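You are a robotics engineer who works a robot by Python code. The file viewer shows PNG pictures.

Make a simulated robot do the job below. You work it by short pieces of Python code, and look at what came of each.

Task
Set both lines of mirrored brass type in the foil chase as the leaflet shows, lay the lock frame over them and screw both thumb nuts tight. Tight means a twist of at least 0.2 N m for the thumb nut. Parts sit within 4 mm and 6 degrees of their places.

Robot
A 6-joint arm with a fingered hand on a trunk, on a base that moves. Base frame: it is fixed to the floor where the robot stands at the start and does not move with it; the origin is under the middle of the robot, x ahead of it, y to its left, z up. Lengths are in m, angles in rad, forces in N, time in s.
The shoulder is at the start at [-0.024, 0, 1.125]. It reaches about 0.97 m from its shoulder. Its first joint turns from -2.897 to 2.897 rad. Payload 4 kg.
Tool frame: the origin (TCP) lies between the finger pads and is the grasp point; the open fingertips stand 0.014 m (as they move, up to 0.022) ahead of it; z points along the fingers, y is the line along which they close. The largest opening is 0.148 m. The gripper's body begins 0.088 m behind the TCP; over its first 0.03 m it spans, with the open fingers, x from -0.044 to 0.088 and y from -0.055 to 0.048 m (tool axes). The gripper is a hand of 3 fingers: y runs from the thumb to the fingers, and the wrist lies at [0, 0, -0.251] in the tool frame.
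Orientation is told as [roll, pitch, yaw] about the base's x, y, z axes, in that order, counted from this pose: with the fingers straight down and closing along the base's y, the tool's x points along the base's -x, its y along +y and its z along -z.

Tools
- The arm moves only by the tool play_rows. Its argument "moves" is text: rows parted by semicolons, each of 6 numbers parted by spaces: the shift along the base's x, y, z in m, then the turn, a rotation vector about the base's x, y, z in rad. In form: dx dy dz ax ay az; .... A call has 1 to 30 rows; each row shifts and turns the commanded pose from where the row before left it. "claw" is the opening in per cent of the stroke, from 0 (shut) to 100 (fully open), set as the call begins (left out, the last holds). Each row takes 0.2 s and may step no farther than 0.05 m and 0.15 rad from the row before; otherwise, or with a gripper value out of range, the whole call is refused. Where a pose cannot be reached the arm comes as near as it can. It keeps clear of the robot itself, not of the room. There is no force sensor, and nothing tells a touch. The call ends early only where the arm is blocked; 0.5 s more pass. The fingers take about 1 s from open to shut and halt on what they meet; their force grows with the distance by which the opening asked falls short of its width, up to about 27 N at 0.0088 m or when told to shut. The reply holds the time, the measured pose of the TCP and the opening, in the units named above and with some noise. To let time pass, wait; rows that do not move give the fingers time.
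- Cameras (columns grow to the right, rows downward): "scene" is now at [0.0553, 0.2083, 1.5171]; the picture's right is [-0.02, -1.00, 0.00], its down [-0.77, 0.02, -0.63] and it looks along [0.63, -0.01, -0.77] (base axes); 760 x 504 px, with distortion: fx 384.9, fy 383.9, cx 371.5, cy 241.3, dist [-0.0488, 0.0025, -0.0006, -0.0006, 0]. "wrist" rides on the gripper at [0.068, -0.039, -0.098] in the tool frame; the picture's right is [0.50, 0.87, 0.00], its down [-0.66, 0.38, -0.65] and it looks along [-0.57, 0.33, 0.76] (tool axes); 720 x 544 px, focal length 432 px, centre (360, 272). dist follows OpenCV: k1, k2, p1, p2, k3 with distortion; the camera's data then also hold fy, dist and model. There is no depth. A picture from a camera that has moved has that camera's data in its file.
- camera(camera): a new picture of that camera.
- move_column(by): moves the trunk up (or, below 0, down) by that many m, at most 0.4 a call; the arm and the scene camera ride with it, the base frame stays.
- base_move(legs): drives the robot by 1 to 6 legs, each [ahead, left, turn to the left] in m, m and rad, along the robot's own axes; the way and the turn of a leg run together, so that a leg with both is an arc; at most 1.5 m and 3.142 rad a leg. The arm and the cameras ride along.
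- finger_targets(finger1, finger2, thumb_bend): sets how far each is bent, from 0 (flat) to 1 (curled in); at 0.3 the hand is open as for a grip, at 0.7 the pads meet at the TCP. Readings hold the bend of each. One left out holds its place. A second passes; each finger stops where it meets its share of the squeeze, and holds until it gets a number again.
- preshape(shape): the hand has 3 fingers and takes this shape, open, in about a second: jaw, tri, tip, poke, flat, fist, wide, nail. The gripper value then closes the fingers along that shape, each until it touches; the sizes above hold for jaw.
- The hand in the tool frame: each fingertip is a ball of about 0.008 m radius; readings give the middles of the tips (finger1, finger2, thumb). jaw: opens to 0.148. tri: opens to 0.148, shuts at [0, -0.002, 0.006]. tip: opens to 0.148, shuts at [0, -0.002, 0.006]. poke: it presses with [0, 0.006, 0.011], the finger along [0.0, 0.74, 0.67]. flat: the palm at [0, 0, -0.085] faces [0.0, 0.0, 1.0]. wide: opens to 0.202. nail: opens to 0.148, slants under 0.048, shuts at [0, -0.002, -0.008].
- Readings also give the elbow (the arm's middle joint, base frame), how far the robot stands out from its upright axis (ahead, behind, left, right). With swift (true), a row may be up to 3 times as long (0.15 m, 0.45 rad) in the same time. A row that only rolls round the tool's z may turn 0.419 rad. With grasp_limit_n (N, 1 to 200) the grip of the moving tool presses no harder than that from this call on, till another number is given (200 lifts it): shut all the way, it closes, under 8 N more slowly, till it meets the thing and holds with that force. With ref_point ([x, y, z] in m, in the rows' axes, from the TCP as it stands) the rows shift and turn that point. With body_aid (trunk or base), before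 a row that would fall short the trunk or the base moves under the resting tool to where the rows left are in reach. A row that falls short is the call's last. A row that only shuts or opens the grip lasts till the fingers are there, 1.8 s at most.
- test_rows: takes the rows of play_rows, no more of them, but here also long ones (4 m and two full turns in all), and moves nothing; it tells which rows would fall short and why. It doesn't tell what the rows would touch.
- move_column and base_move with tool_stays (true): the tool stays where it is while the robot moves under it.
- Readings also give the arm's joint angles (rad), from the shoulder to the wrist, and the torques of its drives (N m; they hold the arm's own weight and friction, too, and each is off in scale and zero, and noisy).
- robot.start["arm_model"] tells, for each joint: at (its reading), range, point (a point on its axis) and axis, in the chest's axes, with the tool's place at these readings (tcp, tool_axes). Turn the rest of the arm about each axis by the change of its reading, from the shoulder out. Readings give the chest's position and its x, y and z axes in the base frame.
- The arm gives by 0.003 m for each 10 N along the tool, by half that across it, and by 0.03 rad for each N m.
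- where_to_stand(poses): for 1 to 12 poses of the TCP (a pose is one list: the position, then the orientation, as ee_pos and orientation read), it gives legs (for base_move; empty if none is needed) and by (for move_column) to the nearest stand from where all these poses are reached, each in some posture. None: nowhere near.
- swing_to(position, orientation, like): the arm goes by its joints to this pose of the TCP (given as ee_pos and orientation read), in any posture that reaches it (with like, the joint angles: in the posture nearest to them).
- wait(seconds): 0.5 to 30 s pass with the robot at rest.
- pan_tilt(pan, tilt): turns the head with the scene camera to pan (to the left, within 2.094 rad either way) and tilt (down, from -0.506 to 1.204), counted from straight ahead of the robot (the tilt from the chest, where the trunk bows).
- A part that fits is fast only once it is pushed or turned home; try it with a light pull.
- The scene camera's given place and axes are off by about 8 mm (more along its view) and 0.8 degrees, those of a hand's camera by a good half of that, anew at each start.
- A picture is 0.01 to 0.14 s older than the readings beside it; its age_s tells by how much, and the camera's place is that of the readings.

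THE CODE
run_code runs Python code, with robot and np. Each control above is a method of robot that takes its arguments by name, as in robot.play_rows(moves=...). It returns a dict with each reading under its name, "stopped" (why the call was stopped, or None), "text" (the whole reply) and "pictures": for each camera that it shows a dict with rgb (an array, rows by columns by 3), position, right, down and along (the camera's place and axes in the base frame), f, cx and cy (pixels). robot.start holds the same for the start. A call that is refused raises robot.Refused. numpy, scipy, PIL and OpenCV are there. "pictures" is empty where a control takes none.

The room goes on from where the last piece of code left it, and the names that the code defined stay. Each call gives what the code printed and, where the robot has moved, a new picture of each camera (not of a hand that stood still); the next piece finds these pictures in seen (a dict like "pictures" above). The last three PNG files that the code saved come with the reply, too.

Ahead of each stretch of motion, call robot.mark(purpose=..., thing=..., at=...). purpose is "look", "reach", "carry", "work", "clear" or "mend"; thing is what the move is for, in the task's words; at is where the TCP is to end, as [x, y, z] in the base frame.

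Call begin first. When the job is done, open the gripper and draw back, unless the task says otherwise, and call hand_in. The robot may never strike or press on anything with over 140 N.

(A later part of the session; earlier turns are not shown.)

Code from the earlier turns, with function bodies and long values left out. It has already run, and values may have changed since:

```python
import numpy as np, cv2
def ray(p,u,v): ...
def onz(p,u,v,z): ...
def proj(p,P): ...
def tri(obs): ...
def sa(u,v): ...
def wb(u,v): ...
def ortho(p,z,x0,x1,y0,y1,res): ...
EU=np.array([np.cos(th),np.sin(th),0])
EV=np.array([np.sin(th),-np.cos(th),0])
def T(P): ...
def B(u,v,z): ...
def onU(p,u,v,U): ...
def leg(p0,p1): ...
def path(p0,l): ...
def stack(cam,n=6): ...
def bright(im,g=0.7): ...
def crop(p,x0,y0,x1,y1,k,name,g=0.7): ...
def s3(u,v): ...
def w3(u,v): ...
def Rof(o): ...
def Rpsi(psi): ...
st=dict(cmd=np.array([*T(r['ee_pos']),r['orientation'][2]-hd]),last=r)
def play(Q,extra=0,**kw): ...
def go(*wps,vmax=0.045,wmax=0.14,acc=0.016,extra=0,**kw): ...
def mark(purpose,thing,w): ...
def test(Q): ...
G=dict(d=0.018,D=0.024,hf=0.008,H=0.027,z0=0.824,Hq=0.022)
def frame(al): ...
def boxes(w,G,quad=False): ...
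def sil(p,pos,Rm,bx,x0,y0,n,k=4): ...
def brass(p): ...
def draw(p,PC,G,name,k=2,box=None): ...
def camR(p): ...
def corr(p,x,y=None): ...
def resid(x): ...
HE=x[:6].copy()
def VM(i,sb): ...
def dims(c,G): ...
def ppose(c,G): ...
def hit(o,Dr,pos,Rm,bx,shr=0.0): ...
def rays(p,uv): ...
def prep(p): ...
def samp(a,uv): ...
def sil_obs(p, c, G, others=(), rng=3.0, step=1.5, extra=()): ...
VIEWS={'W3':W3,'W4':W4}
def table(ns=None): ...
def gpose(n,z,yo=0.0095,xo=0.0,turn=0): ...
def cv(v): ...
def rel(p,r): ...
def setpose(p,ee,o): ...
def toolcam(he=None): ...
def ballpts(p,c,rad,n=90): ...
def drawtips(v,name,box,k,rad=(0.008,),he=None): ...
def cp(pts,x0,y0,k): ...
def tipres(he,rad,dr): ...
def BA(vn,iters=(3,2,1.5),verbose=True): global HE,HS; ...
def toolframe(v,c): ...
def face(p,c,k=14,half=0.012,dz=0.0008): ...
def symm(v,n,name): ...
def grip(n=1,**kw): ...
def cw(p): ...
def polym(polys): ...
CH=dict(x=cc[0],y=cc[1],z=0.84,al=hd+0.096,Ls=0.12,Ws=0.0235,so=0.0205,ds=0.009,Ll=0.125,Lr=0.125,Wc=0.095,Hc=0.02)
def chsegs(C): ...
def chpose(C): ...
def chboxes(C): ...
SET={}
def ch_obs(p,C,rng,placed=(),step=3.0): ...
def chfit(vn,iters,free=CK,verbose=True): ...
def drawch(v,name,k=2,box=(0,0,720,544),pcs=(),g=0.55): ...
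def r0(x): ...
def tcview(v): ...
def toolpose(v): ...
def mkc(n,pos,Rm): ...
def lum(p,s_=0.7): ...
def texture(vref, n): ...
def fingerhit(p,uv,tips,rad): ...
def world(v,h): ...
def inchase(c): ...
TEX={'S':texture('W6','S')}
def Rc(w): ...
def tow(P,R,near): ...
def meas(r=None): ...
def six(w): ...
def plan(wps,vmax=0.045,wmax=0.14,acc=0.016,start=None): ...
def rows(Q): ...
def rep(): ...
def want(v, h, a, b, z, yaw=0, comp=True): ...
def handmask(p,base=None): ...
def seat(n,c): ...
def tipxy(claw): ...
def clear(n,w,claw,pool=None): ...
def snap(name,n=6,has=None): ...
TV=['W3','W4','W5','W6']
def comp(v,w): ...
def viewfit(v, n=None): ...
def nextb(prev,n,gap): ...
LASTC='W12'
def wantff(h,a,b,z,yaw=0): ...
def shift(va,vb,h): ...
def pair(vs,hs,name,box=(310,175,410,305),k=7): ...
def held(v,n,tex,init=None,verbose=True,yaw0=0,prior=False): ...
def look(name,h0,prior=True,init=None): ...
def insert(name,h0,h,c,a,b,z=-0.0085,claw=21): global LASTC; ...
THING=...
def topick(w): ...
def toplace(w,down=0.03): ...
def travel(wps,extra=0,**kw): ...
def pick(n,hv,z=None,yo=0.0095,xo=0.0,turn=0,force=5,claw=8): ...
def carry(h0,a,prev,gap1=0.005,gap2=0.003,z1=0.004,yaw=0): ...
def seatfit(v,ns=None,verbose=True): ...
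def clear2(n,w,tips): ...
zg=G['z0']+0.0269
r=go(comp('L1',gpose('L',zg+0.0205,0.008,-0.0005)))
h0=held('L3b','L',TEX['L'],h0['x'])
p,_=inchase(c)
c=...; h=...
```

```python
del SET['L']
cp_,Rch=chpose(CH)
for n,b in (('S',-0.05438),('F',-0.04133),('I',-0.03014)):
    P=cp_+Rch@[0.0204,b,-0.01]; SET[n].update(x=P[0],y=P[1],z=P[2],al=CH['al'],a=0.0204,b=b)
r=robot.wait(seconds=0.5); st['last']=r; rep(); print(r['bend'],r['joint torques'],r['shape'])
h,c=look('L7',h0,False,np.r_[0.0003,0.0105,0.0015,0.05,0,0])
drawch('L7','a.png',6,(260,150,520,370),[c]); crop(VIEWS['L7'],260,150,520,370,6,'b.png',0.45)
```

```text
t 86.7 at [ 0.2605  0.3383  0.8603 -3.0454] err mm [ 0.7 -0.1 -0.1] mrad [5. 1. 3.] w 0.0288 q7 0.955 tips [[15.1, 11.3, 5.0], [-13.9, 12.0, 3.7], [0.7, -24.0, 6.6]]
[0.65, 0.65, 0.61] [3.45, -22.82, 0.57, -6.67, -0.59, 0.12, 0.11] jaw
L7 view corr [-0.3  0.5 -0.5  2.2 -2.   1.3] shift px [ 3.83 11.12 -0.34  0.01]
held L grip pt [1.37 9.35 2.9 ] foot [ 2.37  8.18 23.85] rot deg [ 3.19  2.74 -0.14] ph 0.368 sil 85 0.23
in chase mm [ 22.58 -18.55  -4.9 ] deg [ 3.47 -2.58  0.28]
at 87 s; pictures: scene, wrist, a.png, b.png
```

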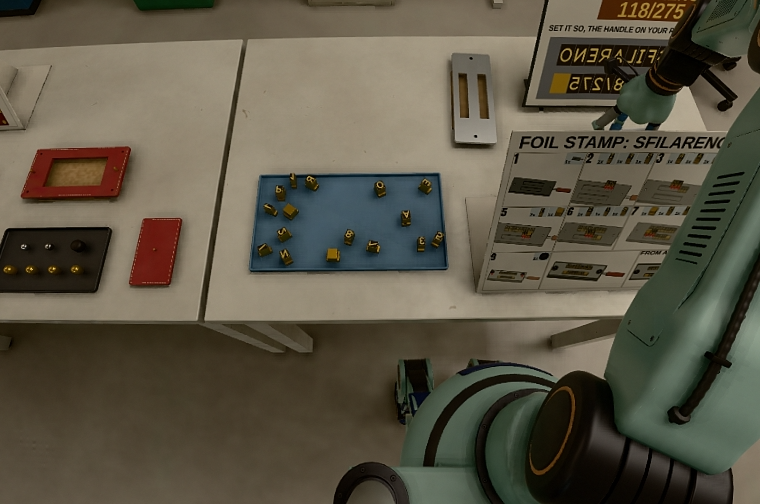

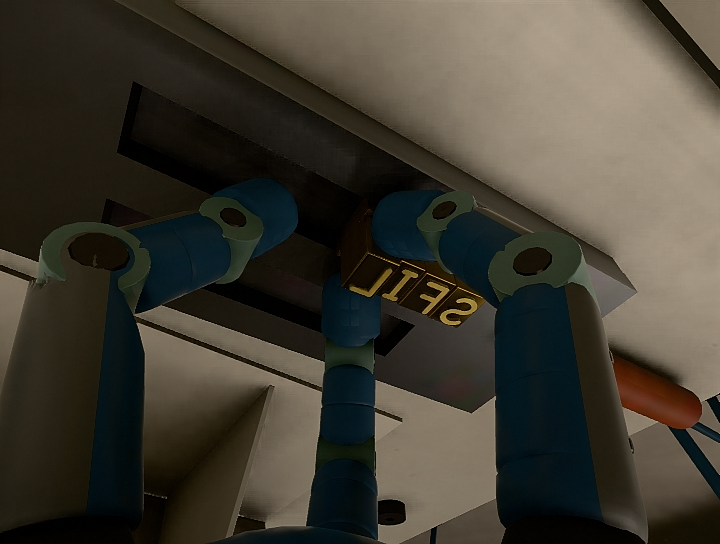

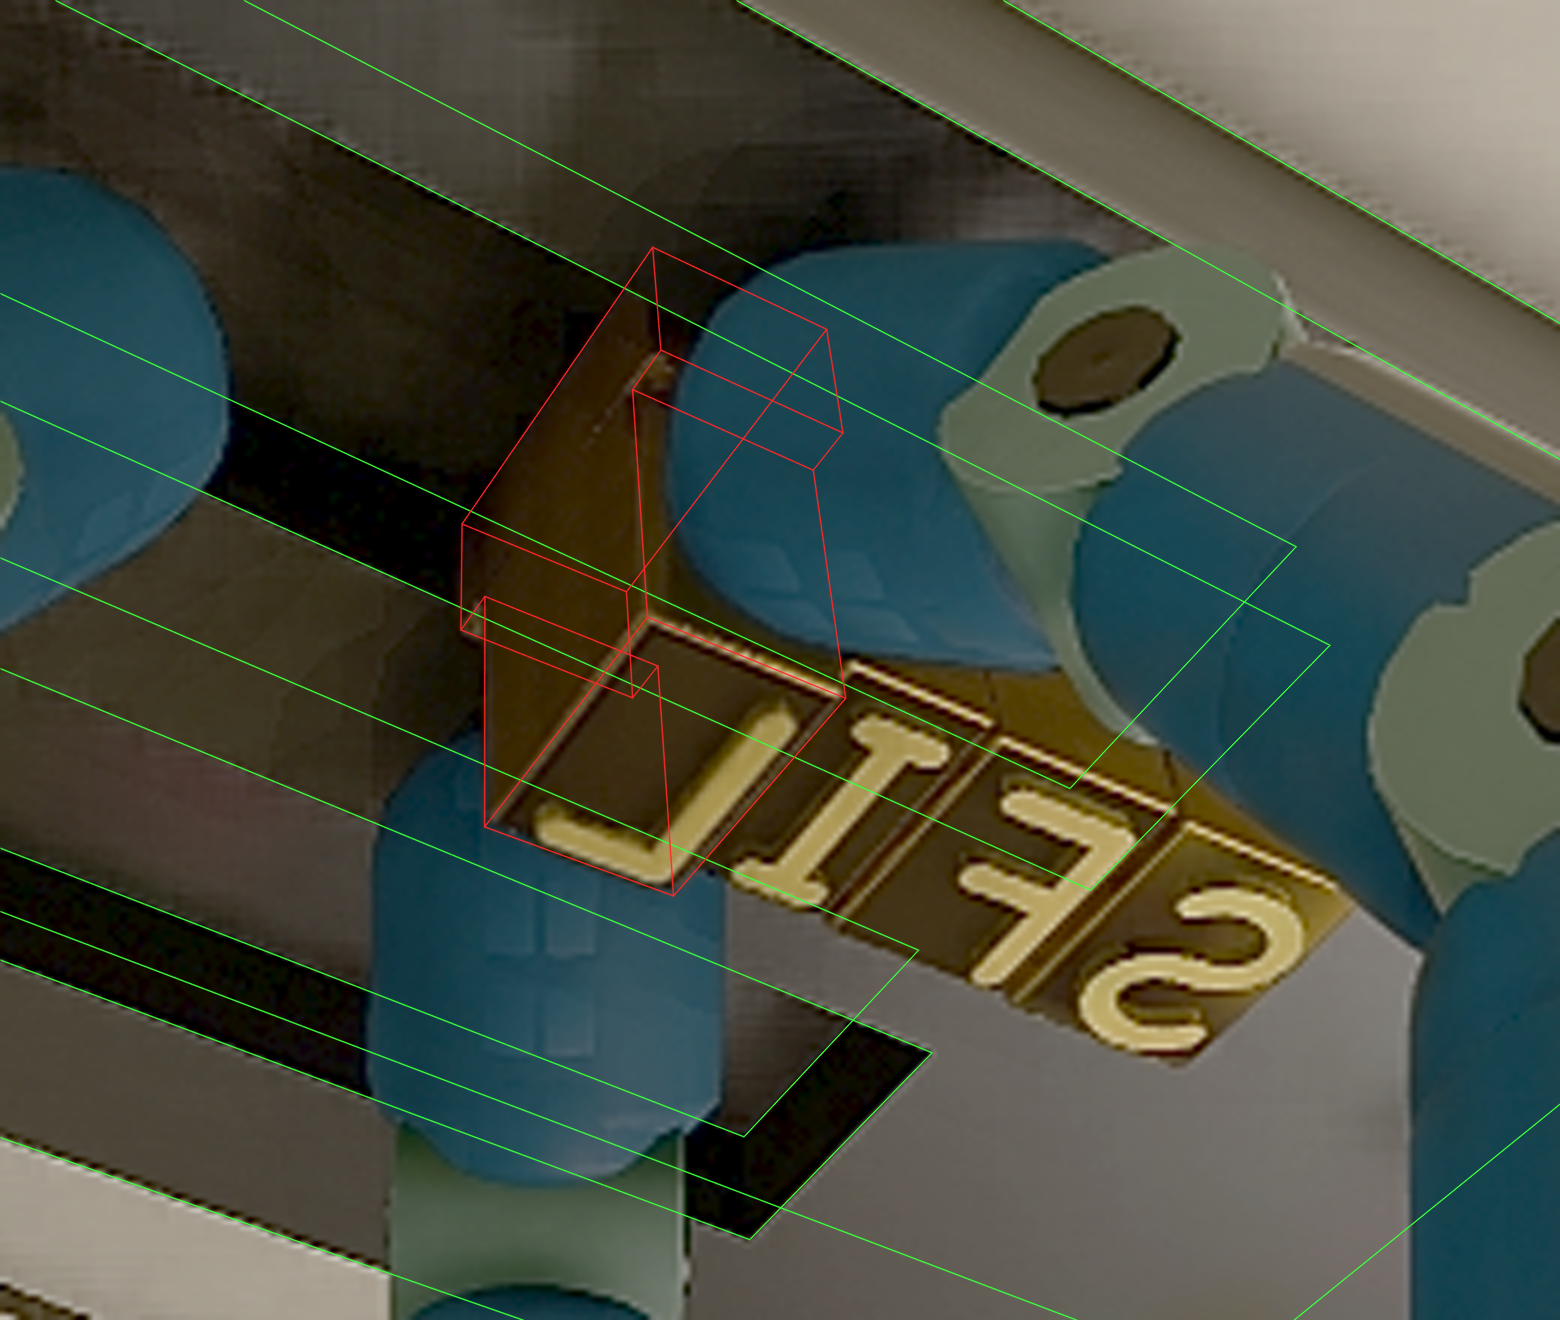

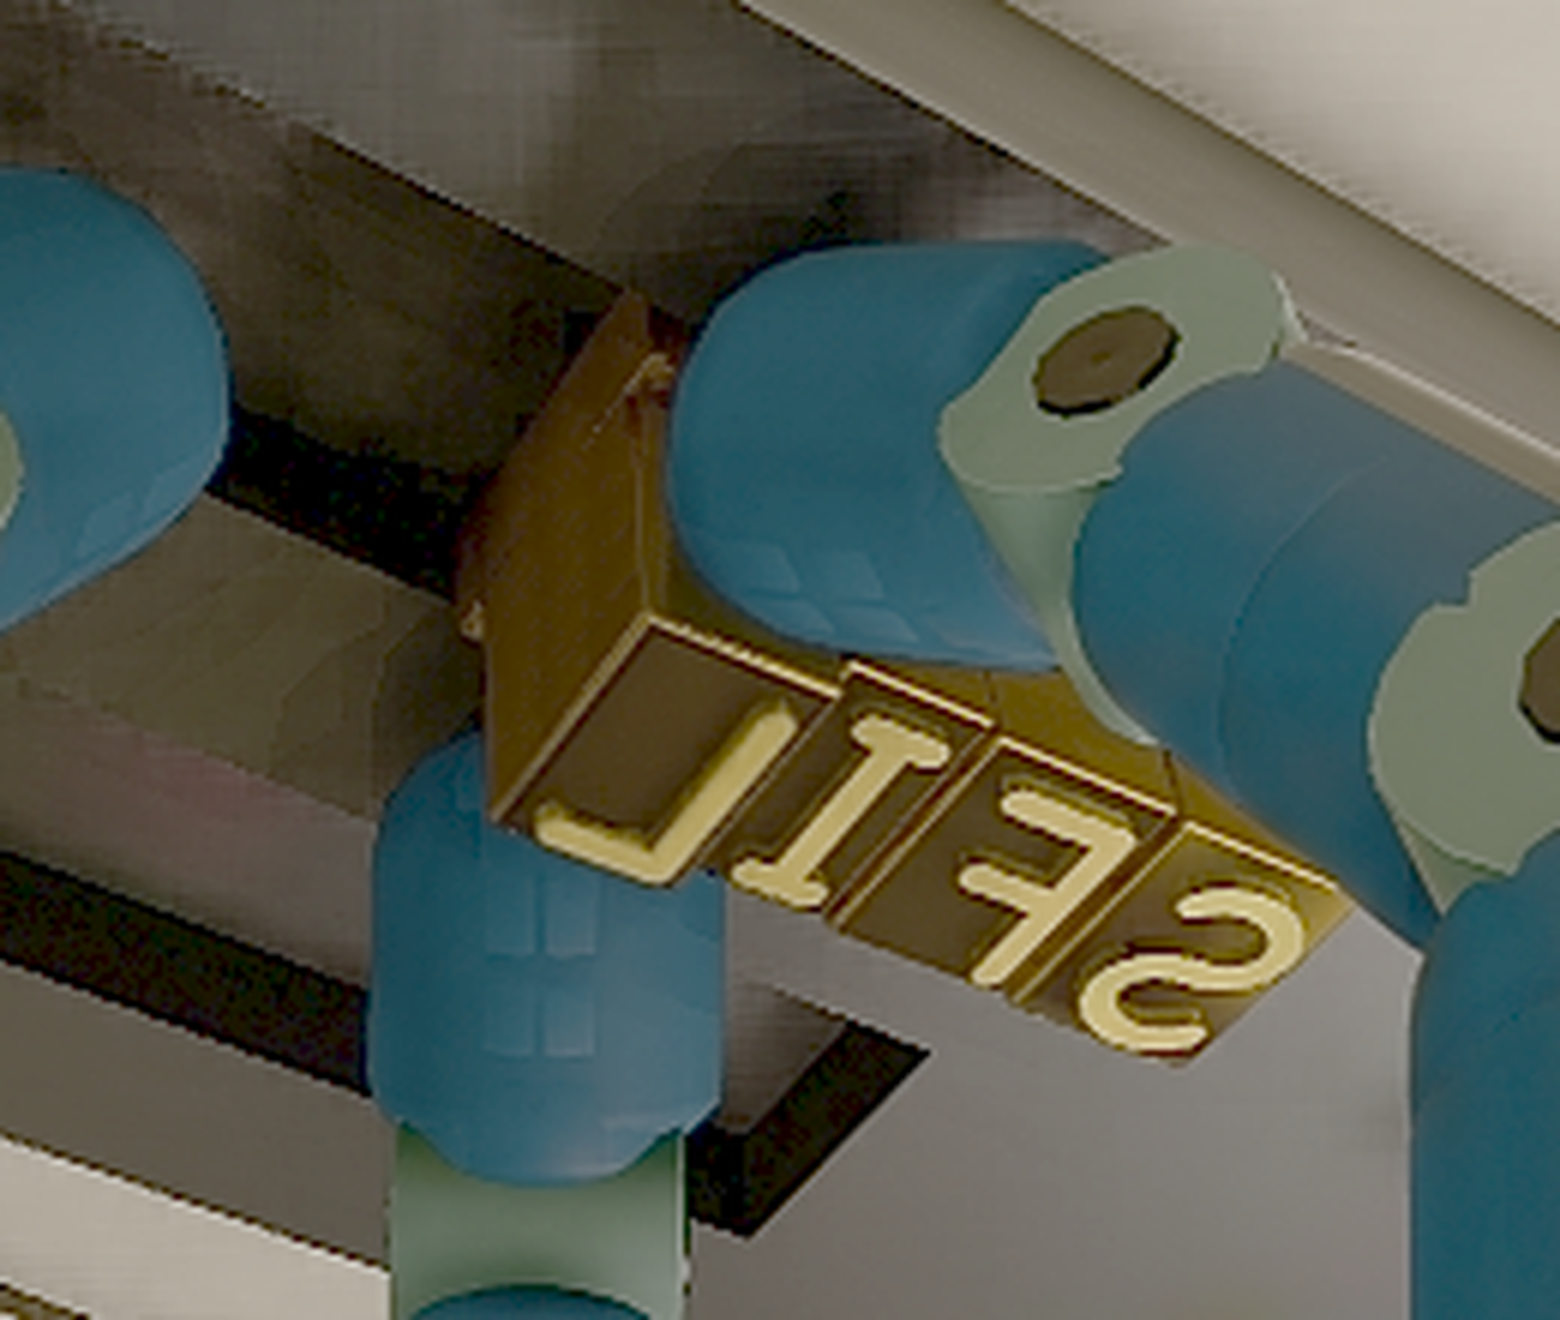

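```python
cp_,Rch=chpose(CH); bdir=np.array([Rch[:,1]@EU,Rch[:,1]@EV,0,0,0,0]); adir=np.array([Rch[:,0]@EU,Rch[:,0]@EV,0,0,0,0])
w=st['cmd']+bdir*0.0045
mark('mend',THING['L'],w)
r=go(w,acc=0.003)
h,c=look('L8',h0,False,np.r_[0.0003,0.0105,0.005,0.0,0,0]); seatfit('L8')
r=grip(claw=34)
h,c=look('L9',h0,False,h['x']+[0,0.002,0.001,0,0,0]); seat('L',c); SET['L']['a']=0.0205; seatfit('L9')
drawch('L9','a.png',5,(260,140,560,380),list(SET.values()))
```

```text
t 87.9 at [ 0.2642  0.3378  0.8587 -3.0454] err mm [-0.  -0.2 -1.7] mrad [5. 0. 4.] w 0.031 q7 0.962 tips [[20.1, 12.6, 6.6], [-18.8, 10.8, 5.9], [0.7, -24.0, 6.6]]
L8 view corr [ 0.3  0.4  0.8  3.2 -2.2  0.7] shift px [10.29  6.73 -0.35  0.02]
held L grip pt [ 2.02 11.84  5.45] foot [ 2.8  11.99 26.43] rot deg [-0.43  2.12 -0.2 ] ph 0.354 sil 66 0.22
in chase mm [ 23.21 -18.16  -7.83] deg [-0.16 -1.91  0.32]
[0.08] S a20.5 b-54.30 y0.1 e0.24 [0.29] F a20.5 b-41.29 y-0.0 e0.17 [0.39] I a20.2 b-30.23 y0.0 e0.26 | left 86.64
t 88.7 at [ 0.2642  0.3378  0.8586 -3.0474] err mm [-0.  -0.2 -1.8] mrad [3. 0. 4.] w 0.0504 q7 0.962 tips [[28.9, 17.0, 6.2], [-27.6, 15.5, 5.7], [0.5, -33.4, 5.5]]
tips [[0.0289, 0.017, 0.0062], [-0.0276, 0.0155, 0.0057], [0.0005, -0.0334, 0.0055]] [0.56, 0.57, 0.56] None
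L9 view corr [ 0.4  0.5  0.8  3.  -2.1  2.7] shift px [10.78  6.74 -0.34  0.02]
held L grip pt [ 1.07 12.48  6.51] foot [ 1.34 12.47 27.51] rot deg [0.03 0.72 0.51] ph 0.385 sil 62 0.18
in chase mm [ 21.73 -18.53  -8.92] deg [ 0.28 -0.52 -0.38]
[0.06] S a20.5 b-54.32 y0.2 e0.25 [0.29] F a20.5 b-41.31 y0.1 e0.16 [0.41] I a20.1 b-30.24 y-0.4 e0.26 [0.66] L a20.8 b-19.22 y-0.4 e0.38 | left 74.44
at 89 s; pictures: scene, wrist, a.png
```

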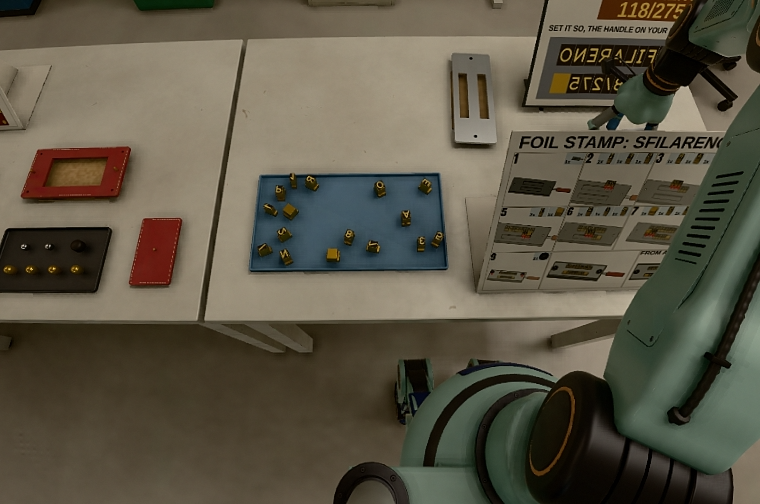

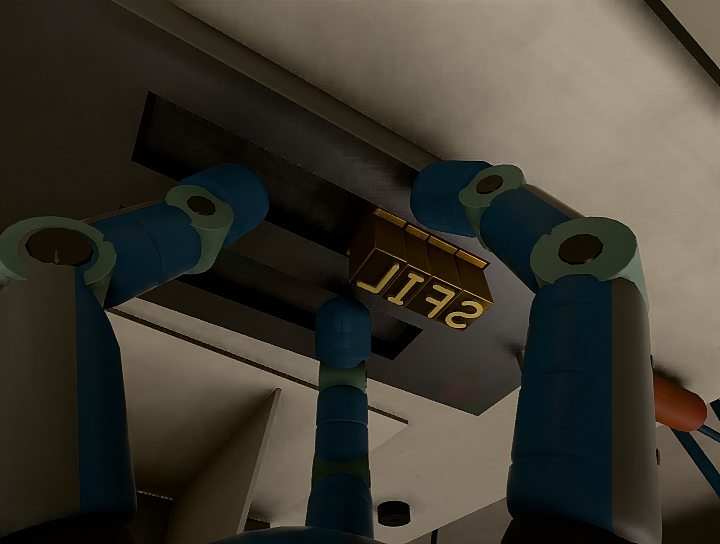

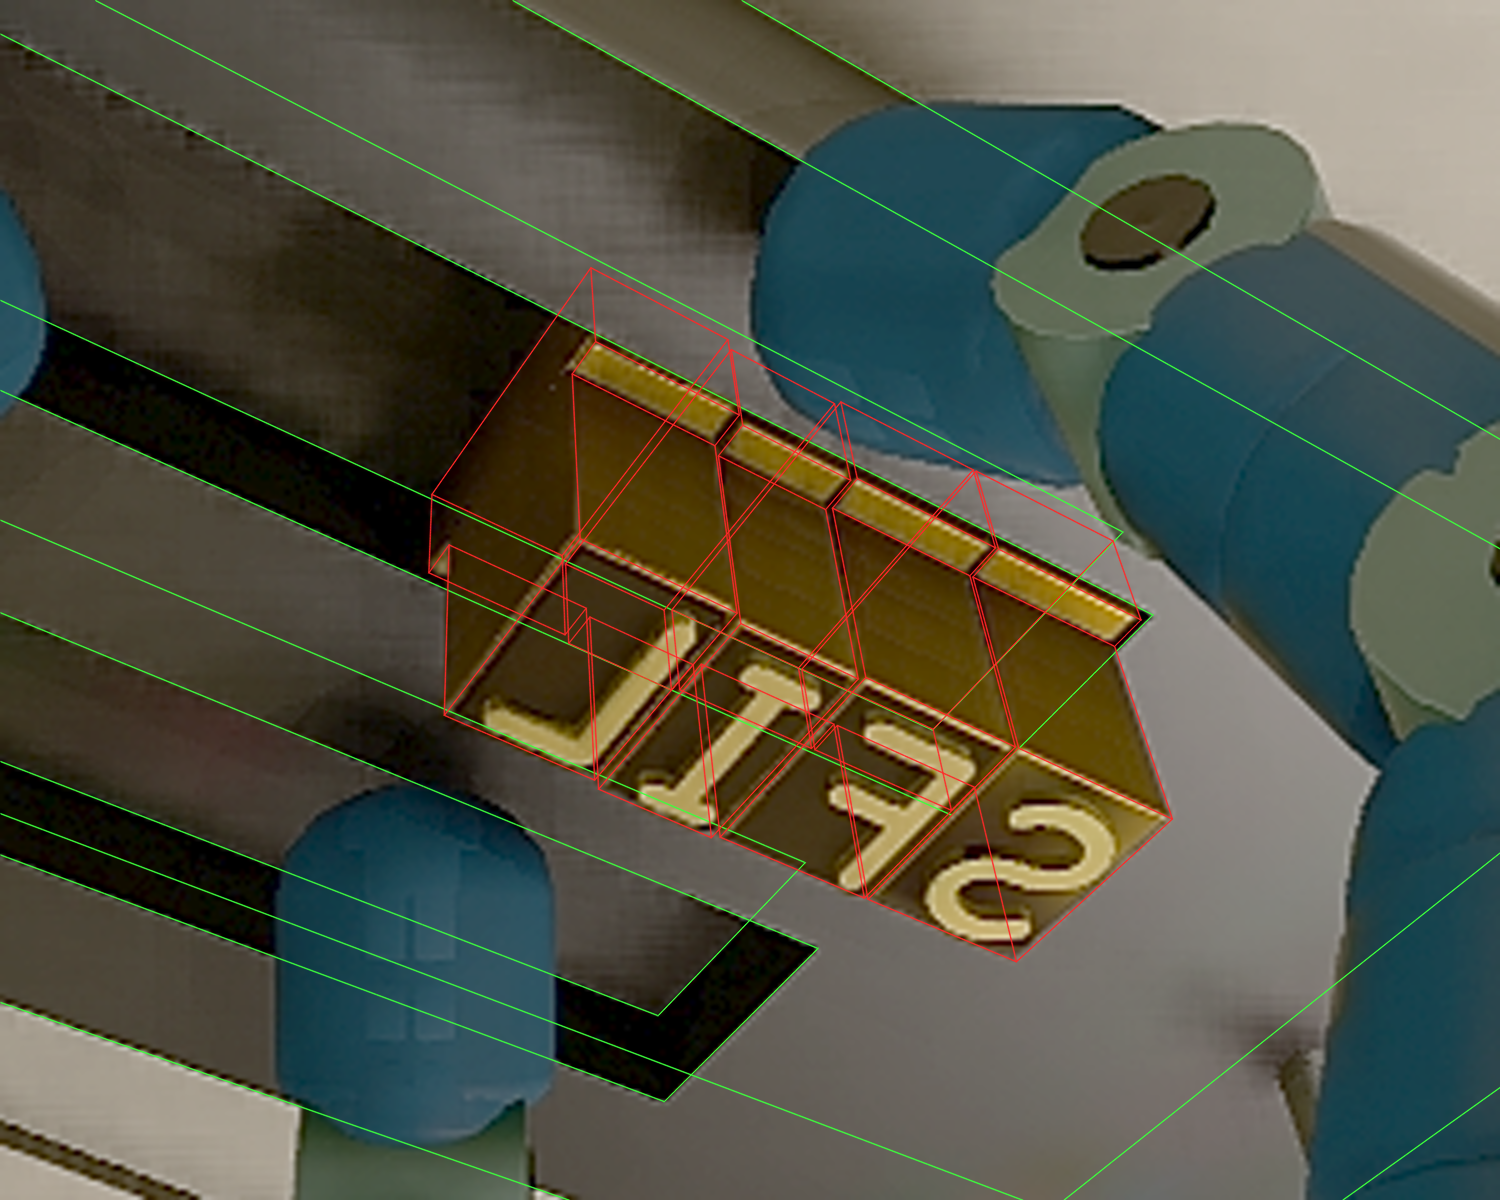

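```python
def reach(n,z=None,yo=0.009,xo=0,turn=0,claw=None,ba=True):
    z=z or zg; w=gpose(n,zg+0.024,yo,xo,turn); mark('reach',THING[n],gpose(n,z,yo,xo,turn))
    travel(topick(w),**({} if claw is None else dict(claw=claw)))
    snap(n+'1'); viewfit(n+'1',n)
    if ba: TV.append(n+'1'); BA(TV,(3,1.5),False); table([n]); print(HE,G['z0'])
    cl=clear2(n,gpose(n,z,yo,xo,turn),st['last']['fingertips']); print(cl); return min(float(c.split()[0]) for c in cl)
m=reach('A',claw=21)
if m>1.2: h0=pick('A','A1',yo=0.009)
```

```text
rows 27 wmax 0.14
t 94.5 at [0.6708 0.1649 0.8747 0.1238] err mm [-0.2 -0.9 -0.4] mrad [ 4. -2. -2.] w 0.0307 q7 -1.192 tips [[20.4, 12.4, 6.3], [-19.6, 12.0, 5.7], [-1.1, -22.0, 5.8]]
A1 corr [ 0.3 -0.1 -0.1 -0.9 -0.7 -2.5] A n 125 mad 0.28 in tool [-0.5  8.8 50.4] yaw 0.1
A      [0.6798 0.1647] al 186.8 w 15.11
[ 0.0054 -0.0004 -0.0076  0.0027  0.0047  0.0056] 0.8240896555322627
['3.4 A', '2.6 A', '15.1 A']
t 95.8 at [0.6712 0.1657 0.8503 0.1218] err mm [ 0.3 -0.9 -1.3] mrad [ 4.  3. -3.] w 0.0307 q7 -1.187 tips [[20.4, 12.4, 6.3], [-19.6, 12.0, 5.7], [-1.1, -22.0, 5.8]]
A2 corr [ 1.1  0.1  1.4 -1.4  1.9 -2. ] A n 149 mad 0.13 in tool [ 0.4  7.7 27.6] yaw 0.0
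t 97.1 at [0.671  0.1656 0.85   0.1218] err mm [ 0.1 -1.  -1.6] mrad [ 4.  5. -2.] w 0.0141 q7 -1.189 tips [[14.0, 4.4, 5.7], [-14.8, 5.8, 6.3], [-0.4, -11.5, 4.4]]
tips [[0.014, 0.0044, 0.0057], [-0.0148, 0.0058, 0.0063], [-0.0004, -0.0115, 0.0044]] [0.67, 0.66, 0.67] None
held A grip pt [-0.69  4.08  6.11] foot [-0.8   3.41 27.1 ] rot deg [ 1.84 -0.27 -2.24] ph 0.136 sil 139 0.23
at 97 s; pictures: scene, wrist, a.png
```

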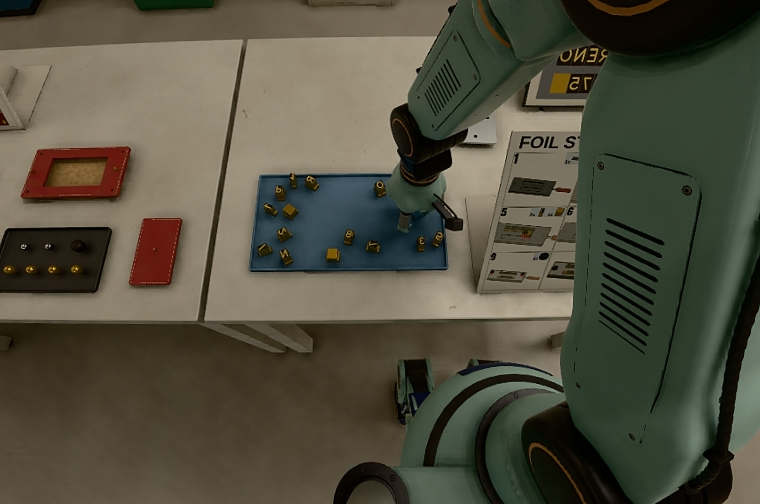

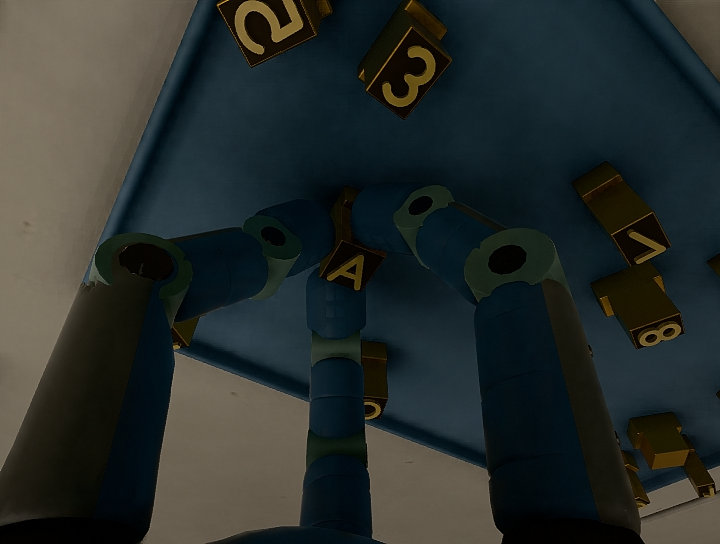

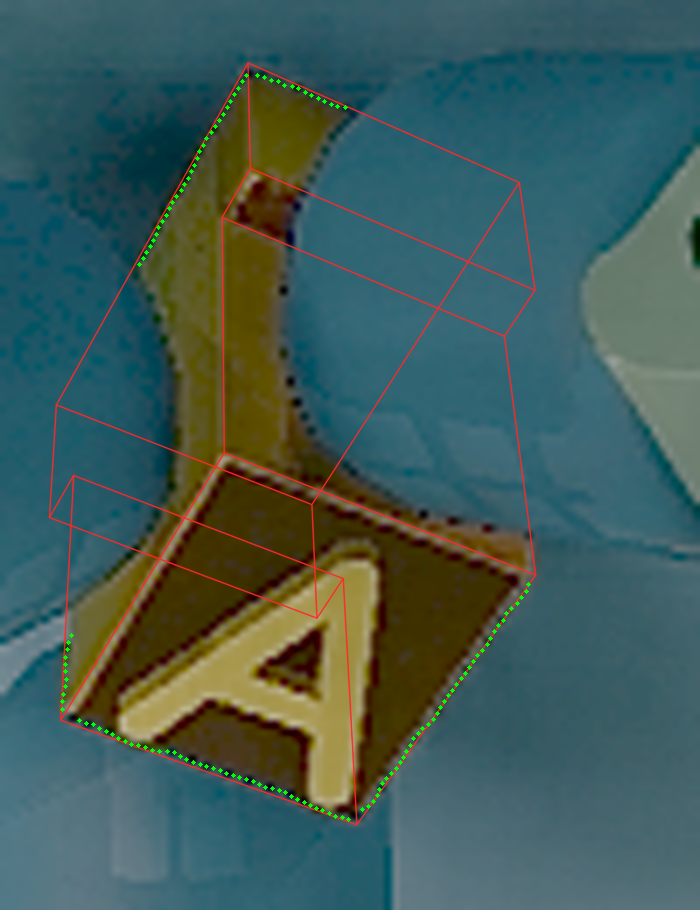

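```python
def insert(name,h0,h,c,a,b,z=-0.0085,claw=21):
    global LASTC
    n=h0['n']; p,_=inchase(c); _,Rch=chpose(CH); d=Rch@[np.clip(a-p[0],-.0005,.0005),np.clip(b-p[1],-.0007,.0007),0]
    w1=st['cmd'].copy(); w1[:2]+=[d@EU,d@EV]; w1[2]-=0.0003; w2=w1.copy(); w2[2]=st['cmd'][2]+z-p[2]
    Q=np.array([st['cmd'],w1]+[w1+(w2-w1)*t for t in(0.25,0.65,1)]); play(Q); rep()
    h,c=look(name+'i',h0); p,rv=inchase(c); sh=shift(h0['v'],name+'i',h0)
    if p[2]>z+0.002 or np.hypot(*sh[:2])>3.0: print('NOT IN'); drawch(name+'i','a.png',5,(260,140,560,380),[c]); return h,c
    LASTC=name+'i'; release(name+'r',n,c,claw); return h,c
def release(name,n,c,claw):
    mark('clear',THING[n],st['cmd']); r=grip(claw=claw)
    if min(abs(r['fingertips'][0][0]),abs(r['fingertips'][1][0]))<0.0175: print('FINGERS NOT OPEN')
    p=snap(name,has=[]); p['mask']=handmask(p); p['sig']=(0.0007,0.002); seat(n,c); SET[n]['b']-=0.0015; p['placed']=list(SET.values()); chfit([name],(6,2.5,1.5),free=[],verbose=False)
    seatfit(name); drawch(name,'a.png',4,(240,120,620,400),list(SET.values()))
def place(h0,a,prev,gap=0.0018,claw=21,z=-0.0085,gap1=0.005):
    n=h0['n']; h,c=carry(h0,a,prev,gap1=gap1,gap2=gap); p,rv=inchase(c)
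    if abs(p[0]-a)<0.0007 and abs(p[1]-nextb(prev,n,gap))<0.0009 and p[2]<0.003 and np.abs(rv).max()<0.03: return insert(n+'6',h0,h,c,a,nextb(prev,n,gap),z,claw)
    print('NOT INSERTED'); return h,c
h,c=place(h0,0.0209,'L',claw=20)
```

```text
rows 29 wmax 0.14
t 103.2 at [ 0.2749  0.3376  0.872  -3.0855] err mm [ 0.6 -0.6 -0.7] mrad [4. 1. 4.] w 0.0153 q7 1.065 tips [[14.0, 4.4, 5.7], [-14.8, 5.8, 6.3], [-0.4, -11.5, 4.4]]
A4 view corr [-0.9  0.4  0.2  0.6  0.9 -1.5] shift px [ 0.14  0.38 -0.02  0.  ]
held A grip pt [-0.8   4.13  6.27] foot [-0.82  3.25 27.26] rot deg [ 2.41 -0.02 -2.05] ph 0.376 sil 89 0.25
in chase mm [19.69 -0.85  4.29] deg [ 0.37 -0.13 -0.24]
t 103.8 at [ 0.2717  0.3404  0.8692 -3.0855] err mm [ 0.4  0.7 -0.4] mrad [-1.  2. -3.] w 0.0153 q7 1.061 tips [[14.0, 4.4, 5.7], [-14.8, 5.8, 6.3], [-0.4, -11.5, 4.4]]
A5 view corr [-1.1  1.5 -0.1  0.1  1.  -1.3] shift px [ 0.15  0.38 -0.03  0.  ]
held A grip pt [-0.77  4.14  6.26] foot [-0.78  3.31 27.24] rot deg [ 2.27  0.01 -2.13] ph 0.386 sil 97 0.27
in chase mm [21.2  -3.86  1.24] deg [ 0.21 -0.17 -0.14]
target b -0.0040469638161213135
t 105.0 at [ 0.2717  0.3393  0.8584 -3.0855] err mm [ 0.5 -0.  -1.5] mrad [-1.  2. -3.] w 0.0153 q7 1.061 tips [[14.0, 4.4, 5.7], [-14.8, 5.8, 6.3], [-0.4, -11.5, 4.4]]
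A6i view corr [-0.4  1.   0.4  0.2  1.3 -1.5] shift px [ 0.38  0.52 -0.02  0.  ]
held A grip pt [-0.79  4.2   6.23] foot [-0.82  3.31 27.22] rot deg [ 2.44 -0.03 -2.19] ph 0.366 sil 69 0.33
in chase mm [20.96 -3.55 -9.05] deg [ 0.37 -0.12 -0.1 ]
t 105.9 at [ 0.2717  0.3391  0.8586 -3.0855] err mm [ 0.5 -0.3 -1.3] mrad [-1.  2. -3.] w 0.0302 q7 1.061 tips [[20.1, 12.3, 6.4], [-19.9, 12.2, 6.5], [0.2, -23.0, 5.8]]
tips [[0.0201, 0.0123, 0.0064], [-0.0199, 0.0122, 0.0065], [0.0002, -0.023, 0.0058]] [0.62, 0.62, 0.62] None
[0.01] S a20.5 b-54.35 y0.3 e0.26 [0.23] F a20.4 b-41.38 y0.1 e0.18 [0.36] I a20.1 b-30.31 y-0.1 e0.30 [0.53] L a20.8 b-19.37 y-0.4 e0.39 [0.92] A a20.4 b-5.08 y-0.8 e0.27 | left 58.52
at 106 s; pictures: scene, wrist, a.png
```

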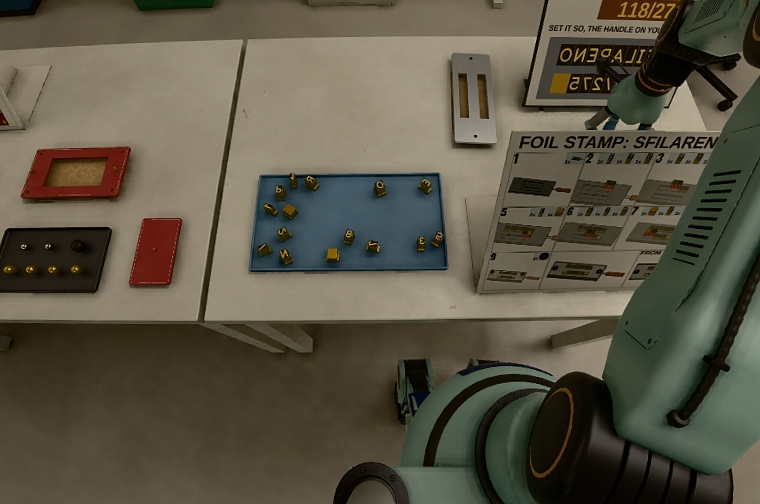

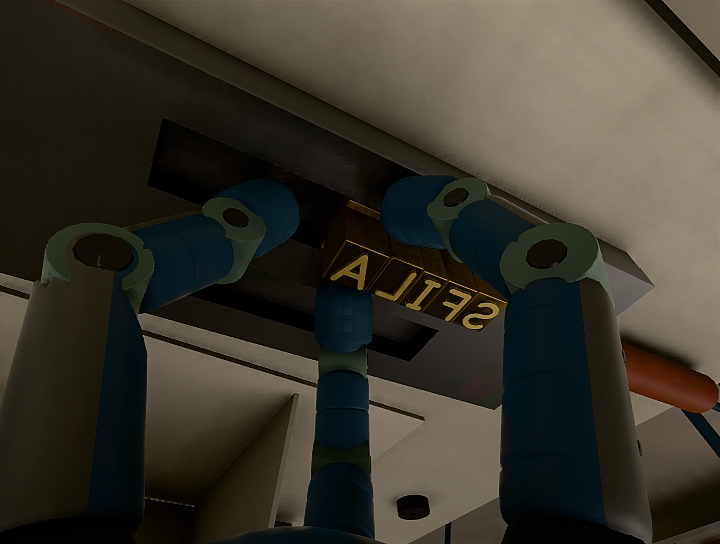

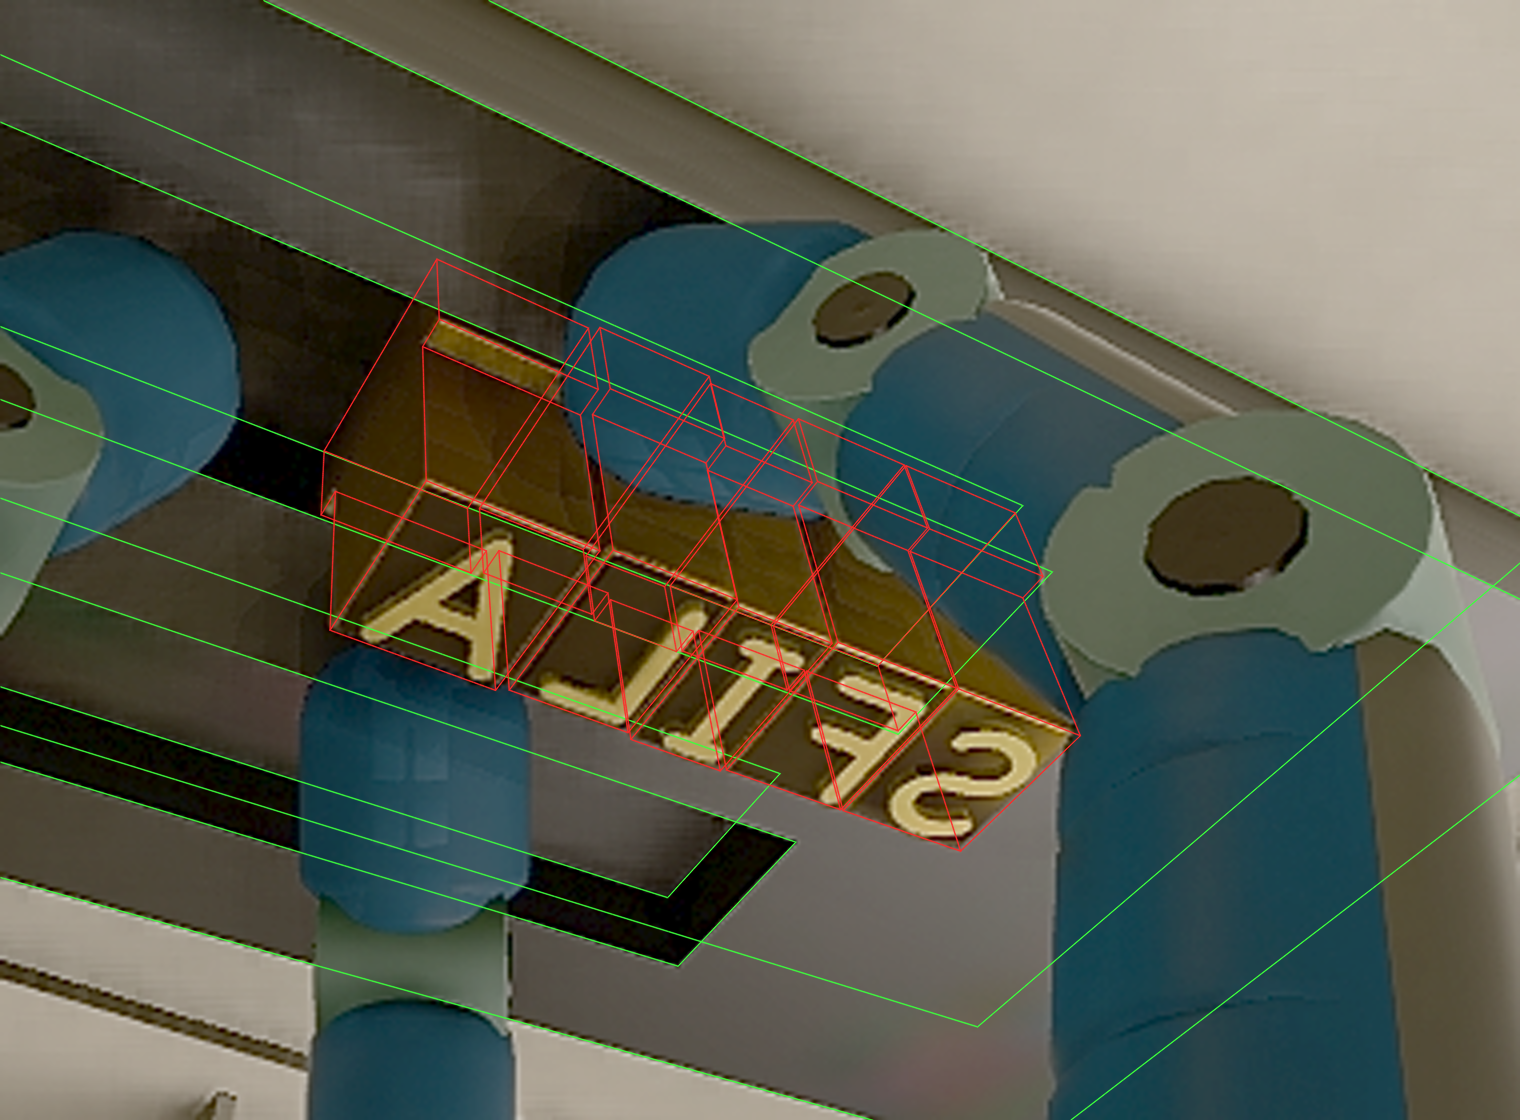

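```python
m=reach('R',yo=0.009,xo=0.0005)
if m>1.2: h0=pick('R','R1',yo=0.009,xo=0.0005)
```

```text
rows 19 wmax 0.14
t 110.2 at [ 0.8638  0.229   0.8742 -2.0684] err mm [-0.7 -0.4 -0.9] mrad [ 4.  3. -3.] w 0.0306 q7 1.262 tips [[20.1, 12.3, 6.4], [-19.9, 12.2, 6.5], [0.2, -23.0, 5.8]]
R1 corr [ 0.3 -0.7 -0.6  1.2  2.4 -1.2] R n 124 mad 0.46 in tool [ 0.9  8.6 49.5] yaw 0.1
R      [0.8606 0.2374] al 61.4 w 13.44
[ 0.0055 -0.0005 -0.0075  0.0024  0.0048  0.005 ] 0.8241788611778007
['2.6 one_a', '3.4 R', '13.9 Qa']
t 111.2 at [ 0.8652  0.2286  0.8511 -2.0684] err mm [ 0.  -0.5 -1.3] mrad [ 3.  5. -4.] w 0.0306 q7 1.267 tips [[20.1, 12.3, 6.4], [-19.9, 12.2, 6.5], [0.2, -23.0, 5.8]]
R2 corr [-0.2 -0.9  0.8  2.5  1.2 -1.7] R n 142 mad 0.26 in tool [ 0.3  9.2 27.6] yaw -0.0
t 112.5 at [ 0.8654  0.2287  0.851  -2.0684] err mm [ 0.2 -0.4 -1.4] mrad [ 3.  5. -4.] w 0.0157 q7 1.267 tips [[13.4, 5.0, 5.4], [-15.4, 5.7, 4.7], [0.1, -10.0, 4.1]]
tips [[0.0134, 0.005, 0.0054], [-0.0154, 0.0057, 0.0047], [0.0001, -0.01, 0.0041]] [0.67, 0.66, 0.67] None
held R grip pt [-0.69  4.82  5.46] foot [-0.86  3.95 26.44] rot deg [ 2.38 -0.46 -0.51] ph 0.151 sil 128 0.18
at 112 s; pictures: scene, wrist, a.png
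```

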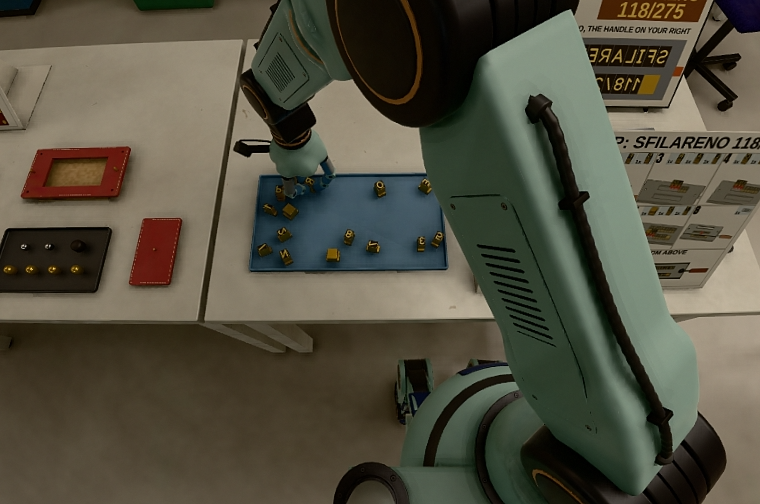

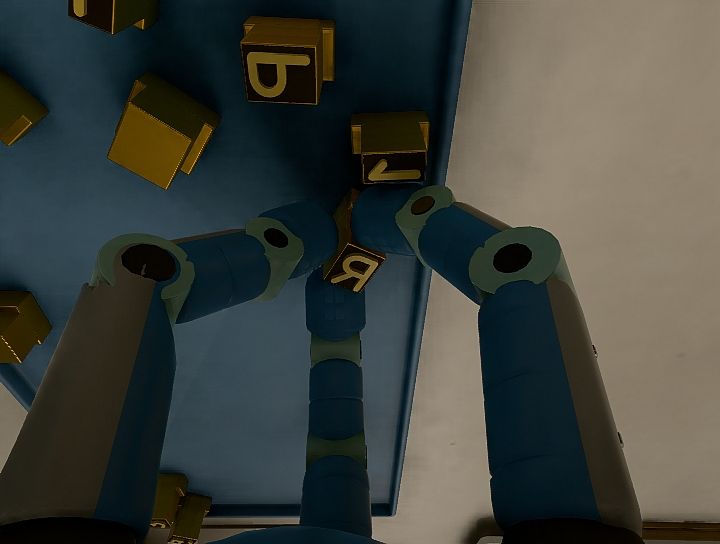

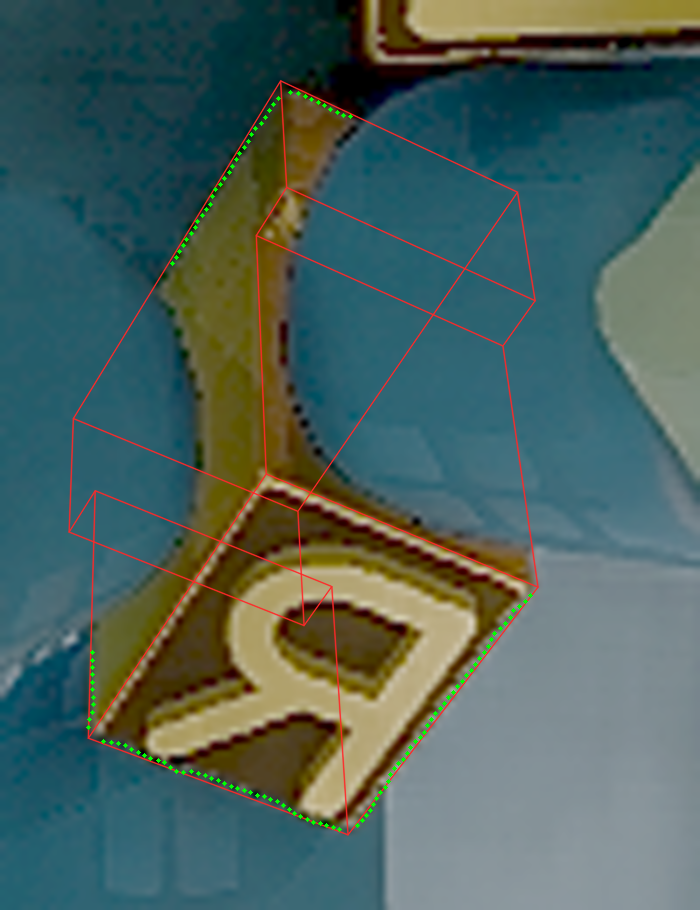

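```python
h,c=place(h0,0.0209,'A',gap=0.0009,claw=21,gap1=0.004)
```

```text
rows 19 wmax 0.14
t 116.8 at [ 0.2893  0.338   0.8715 -3.0526] err mm [ 0.6  0.6 -0.6] mrad [ 2. -1. -3.] w 0.0149 q7 1.058 tips [[13.4, 5.0, 5.4], [-15.4, 5.7, 4.7], [0.1, -10.0, 4.1]]
R4 view corr [-1.4  0.7 -0.4  0.3  1.2 -2. ] shift px [-0.4   0.06 -0.01 -0.  ]
held R grip pt [-0.8   4.82  5.63] foot [-0.82  4.01 26.61] rot deg [ 2.21 -0.04 -0.68] ph 0.245 sil 95 0.27
in chase mm [21.24 12.19  3.84] deg [-0.19 -0.52  0.25]
t 117.3 at [ 0.2868  0.3377  0.8683 -3.0534] err mm [ 0.4  0.1 -1.2] mrad [ 5. -1. -1.] w 0.0149 q7 1.059 tips [[13.4, 5.0, 5.4], [-15.4, 5.7, 4.7], [0.1, -10.0, 4.1]]
R5 view corr [-0.8  1.1  0.1  0.6  0.5 -1. ] shift px [-0.4   0.05 -0.01 -0.  ]
held R grip pt [-0.83  4.84  5.67] foot [-0.86  4.05 26.65] rot deg [ 2.15 -0.06 -0.85] ph 0.248 sil 97 0.26
in chase mm [20.45 10.55  1.11] deg [-0.15  0.06  0.42]
target b 0.010105951716623554
t 118.4 at [ 0.2852  0.3387  0.86   -3.0544] err mm [-0.8  0.6  0.1] mrad [ 4. -2.  0.] w 0.0149 q7 1.061 tips [[12.7, 5.2, 5.1], [-15.4, 5.7, 4.7], [0.1, -10.0, 4.1]]
R6i view corr [ 0.5  1.8 -0.3  0.4  0.2  0.1] shift px [-0.42  0.27 -0.01 -0.  ]
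held R grip pt [-0.84  4.75  5.55] foot [-0.88  3.77 26.53] rot deg [ 2.67 -0.1  -0.61] ph 0.252 sil 61 0.4
in chase mm [21.35 10.66 -7.47] deg [0.32 0.08 0.18]
t 119.4 at [ 0.2852  0.3387  0.8603 -3.0545] err mm [-0.8  0.6  0.4] mrad [ 4. -4. -1.] w 0.0317 q7 1.061 tips [[21.3, 12.8, 6.3], [-20.3, 11.6, 6.2], [0.2, -24.4, 6.1]]
tips [[0.0213, 0.0128, 0.0063], [-0.0203, 0.0116, 0.0062], [0.0002, -0.0244, 0.0061]] [0.61, 0.61, 0.61] None
[0.00] S a20.5 b-54.35 y0.3 e0.26 [0.07] F a20.4 b-41.53 y0.1 e0.22 [0.36] I a20.1 b-30.44 y-0.4 e0.32 [0.45] L a20.8 b-19.56 y-0.1 e0.43 [0.54] A a20.4 b-5.64 y-0.1 e0.31 [0.47] R a21.1 b9.12 y0.1 e0.20 | left 45.16
at 119 s; pictures: scene, wrist, a.png
```

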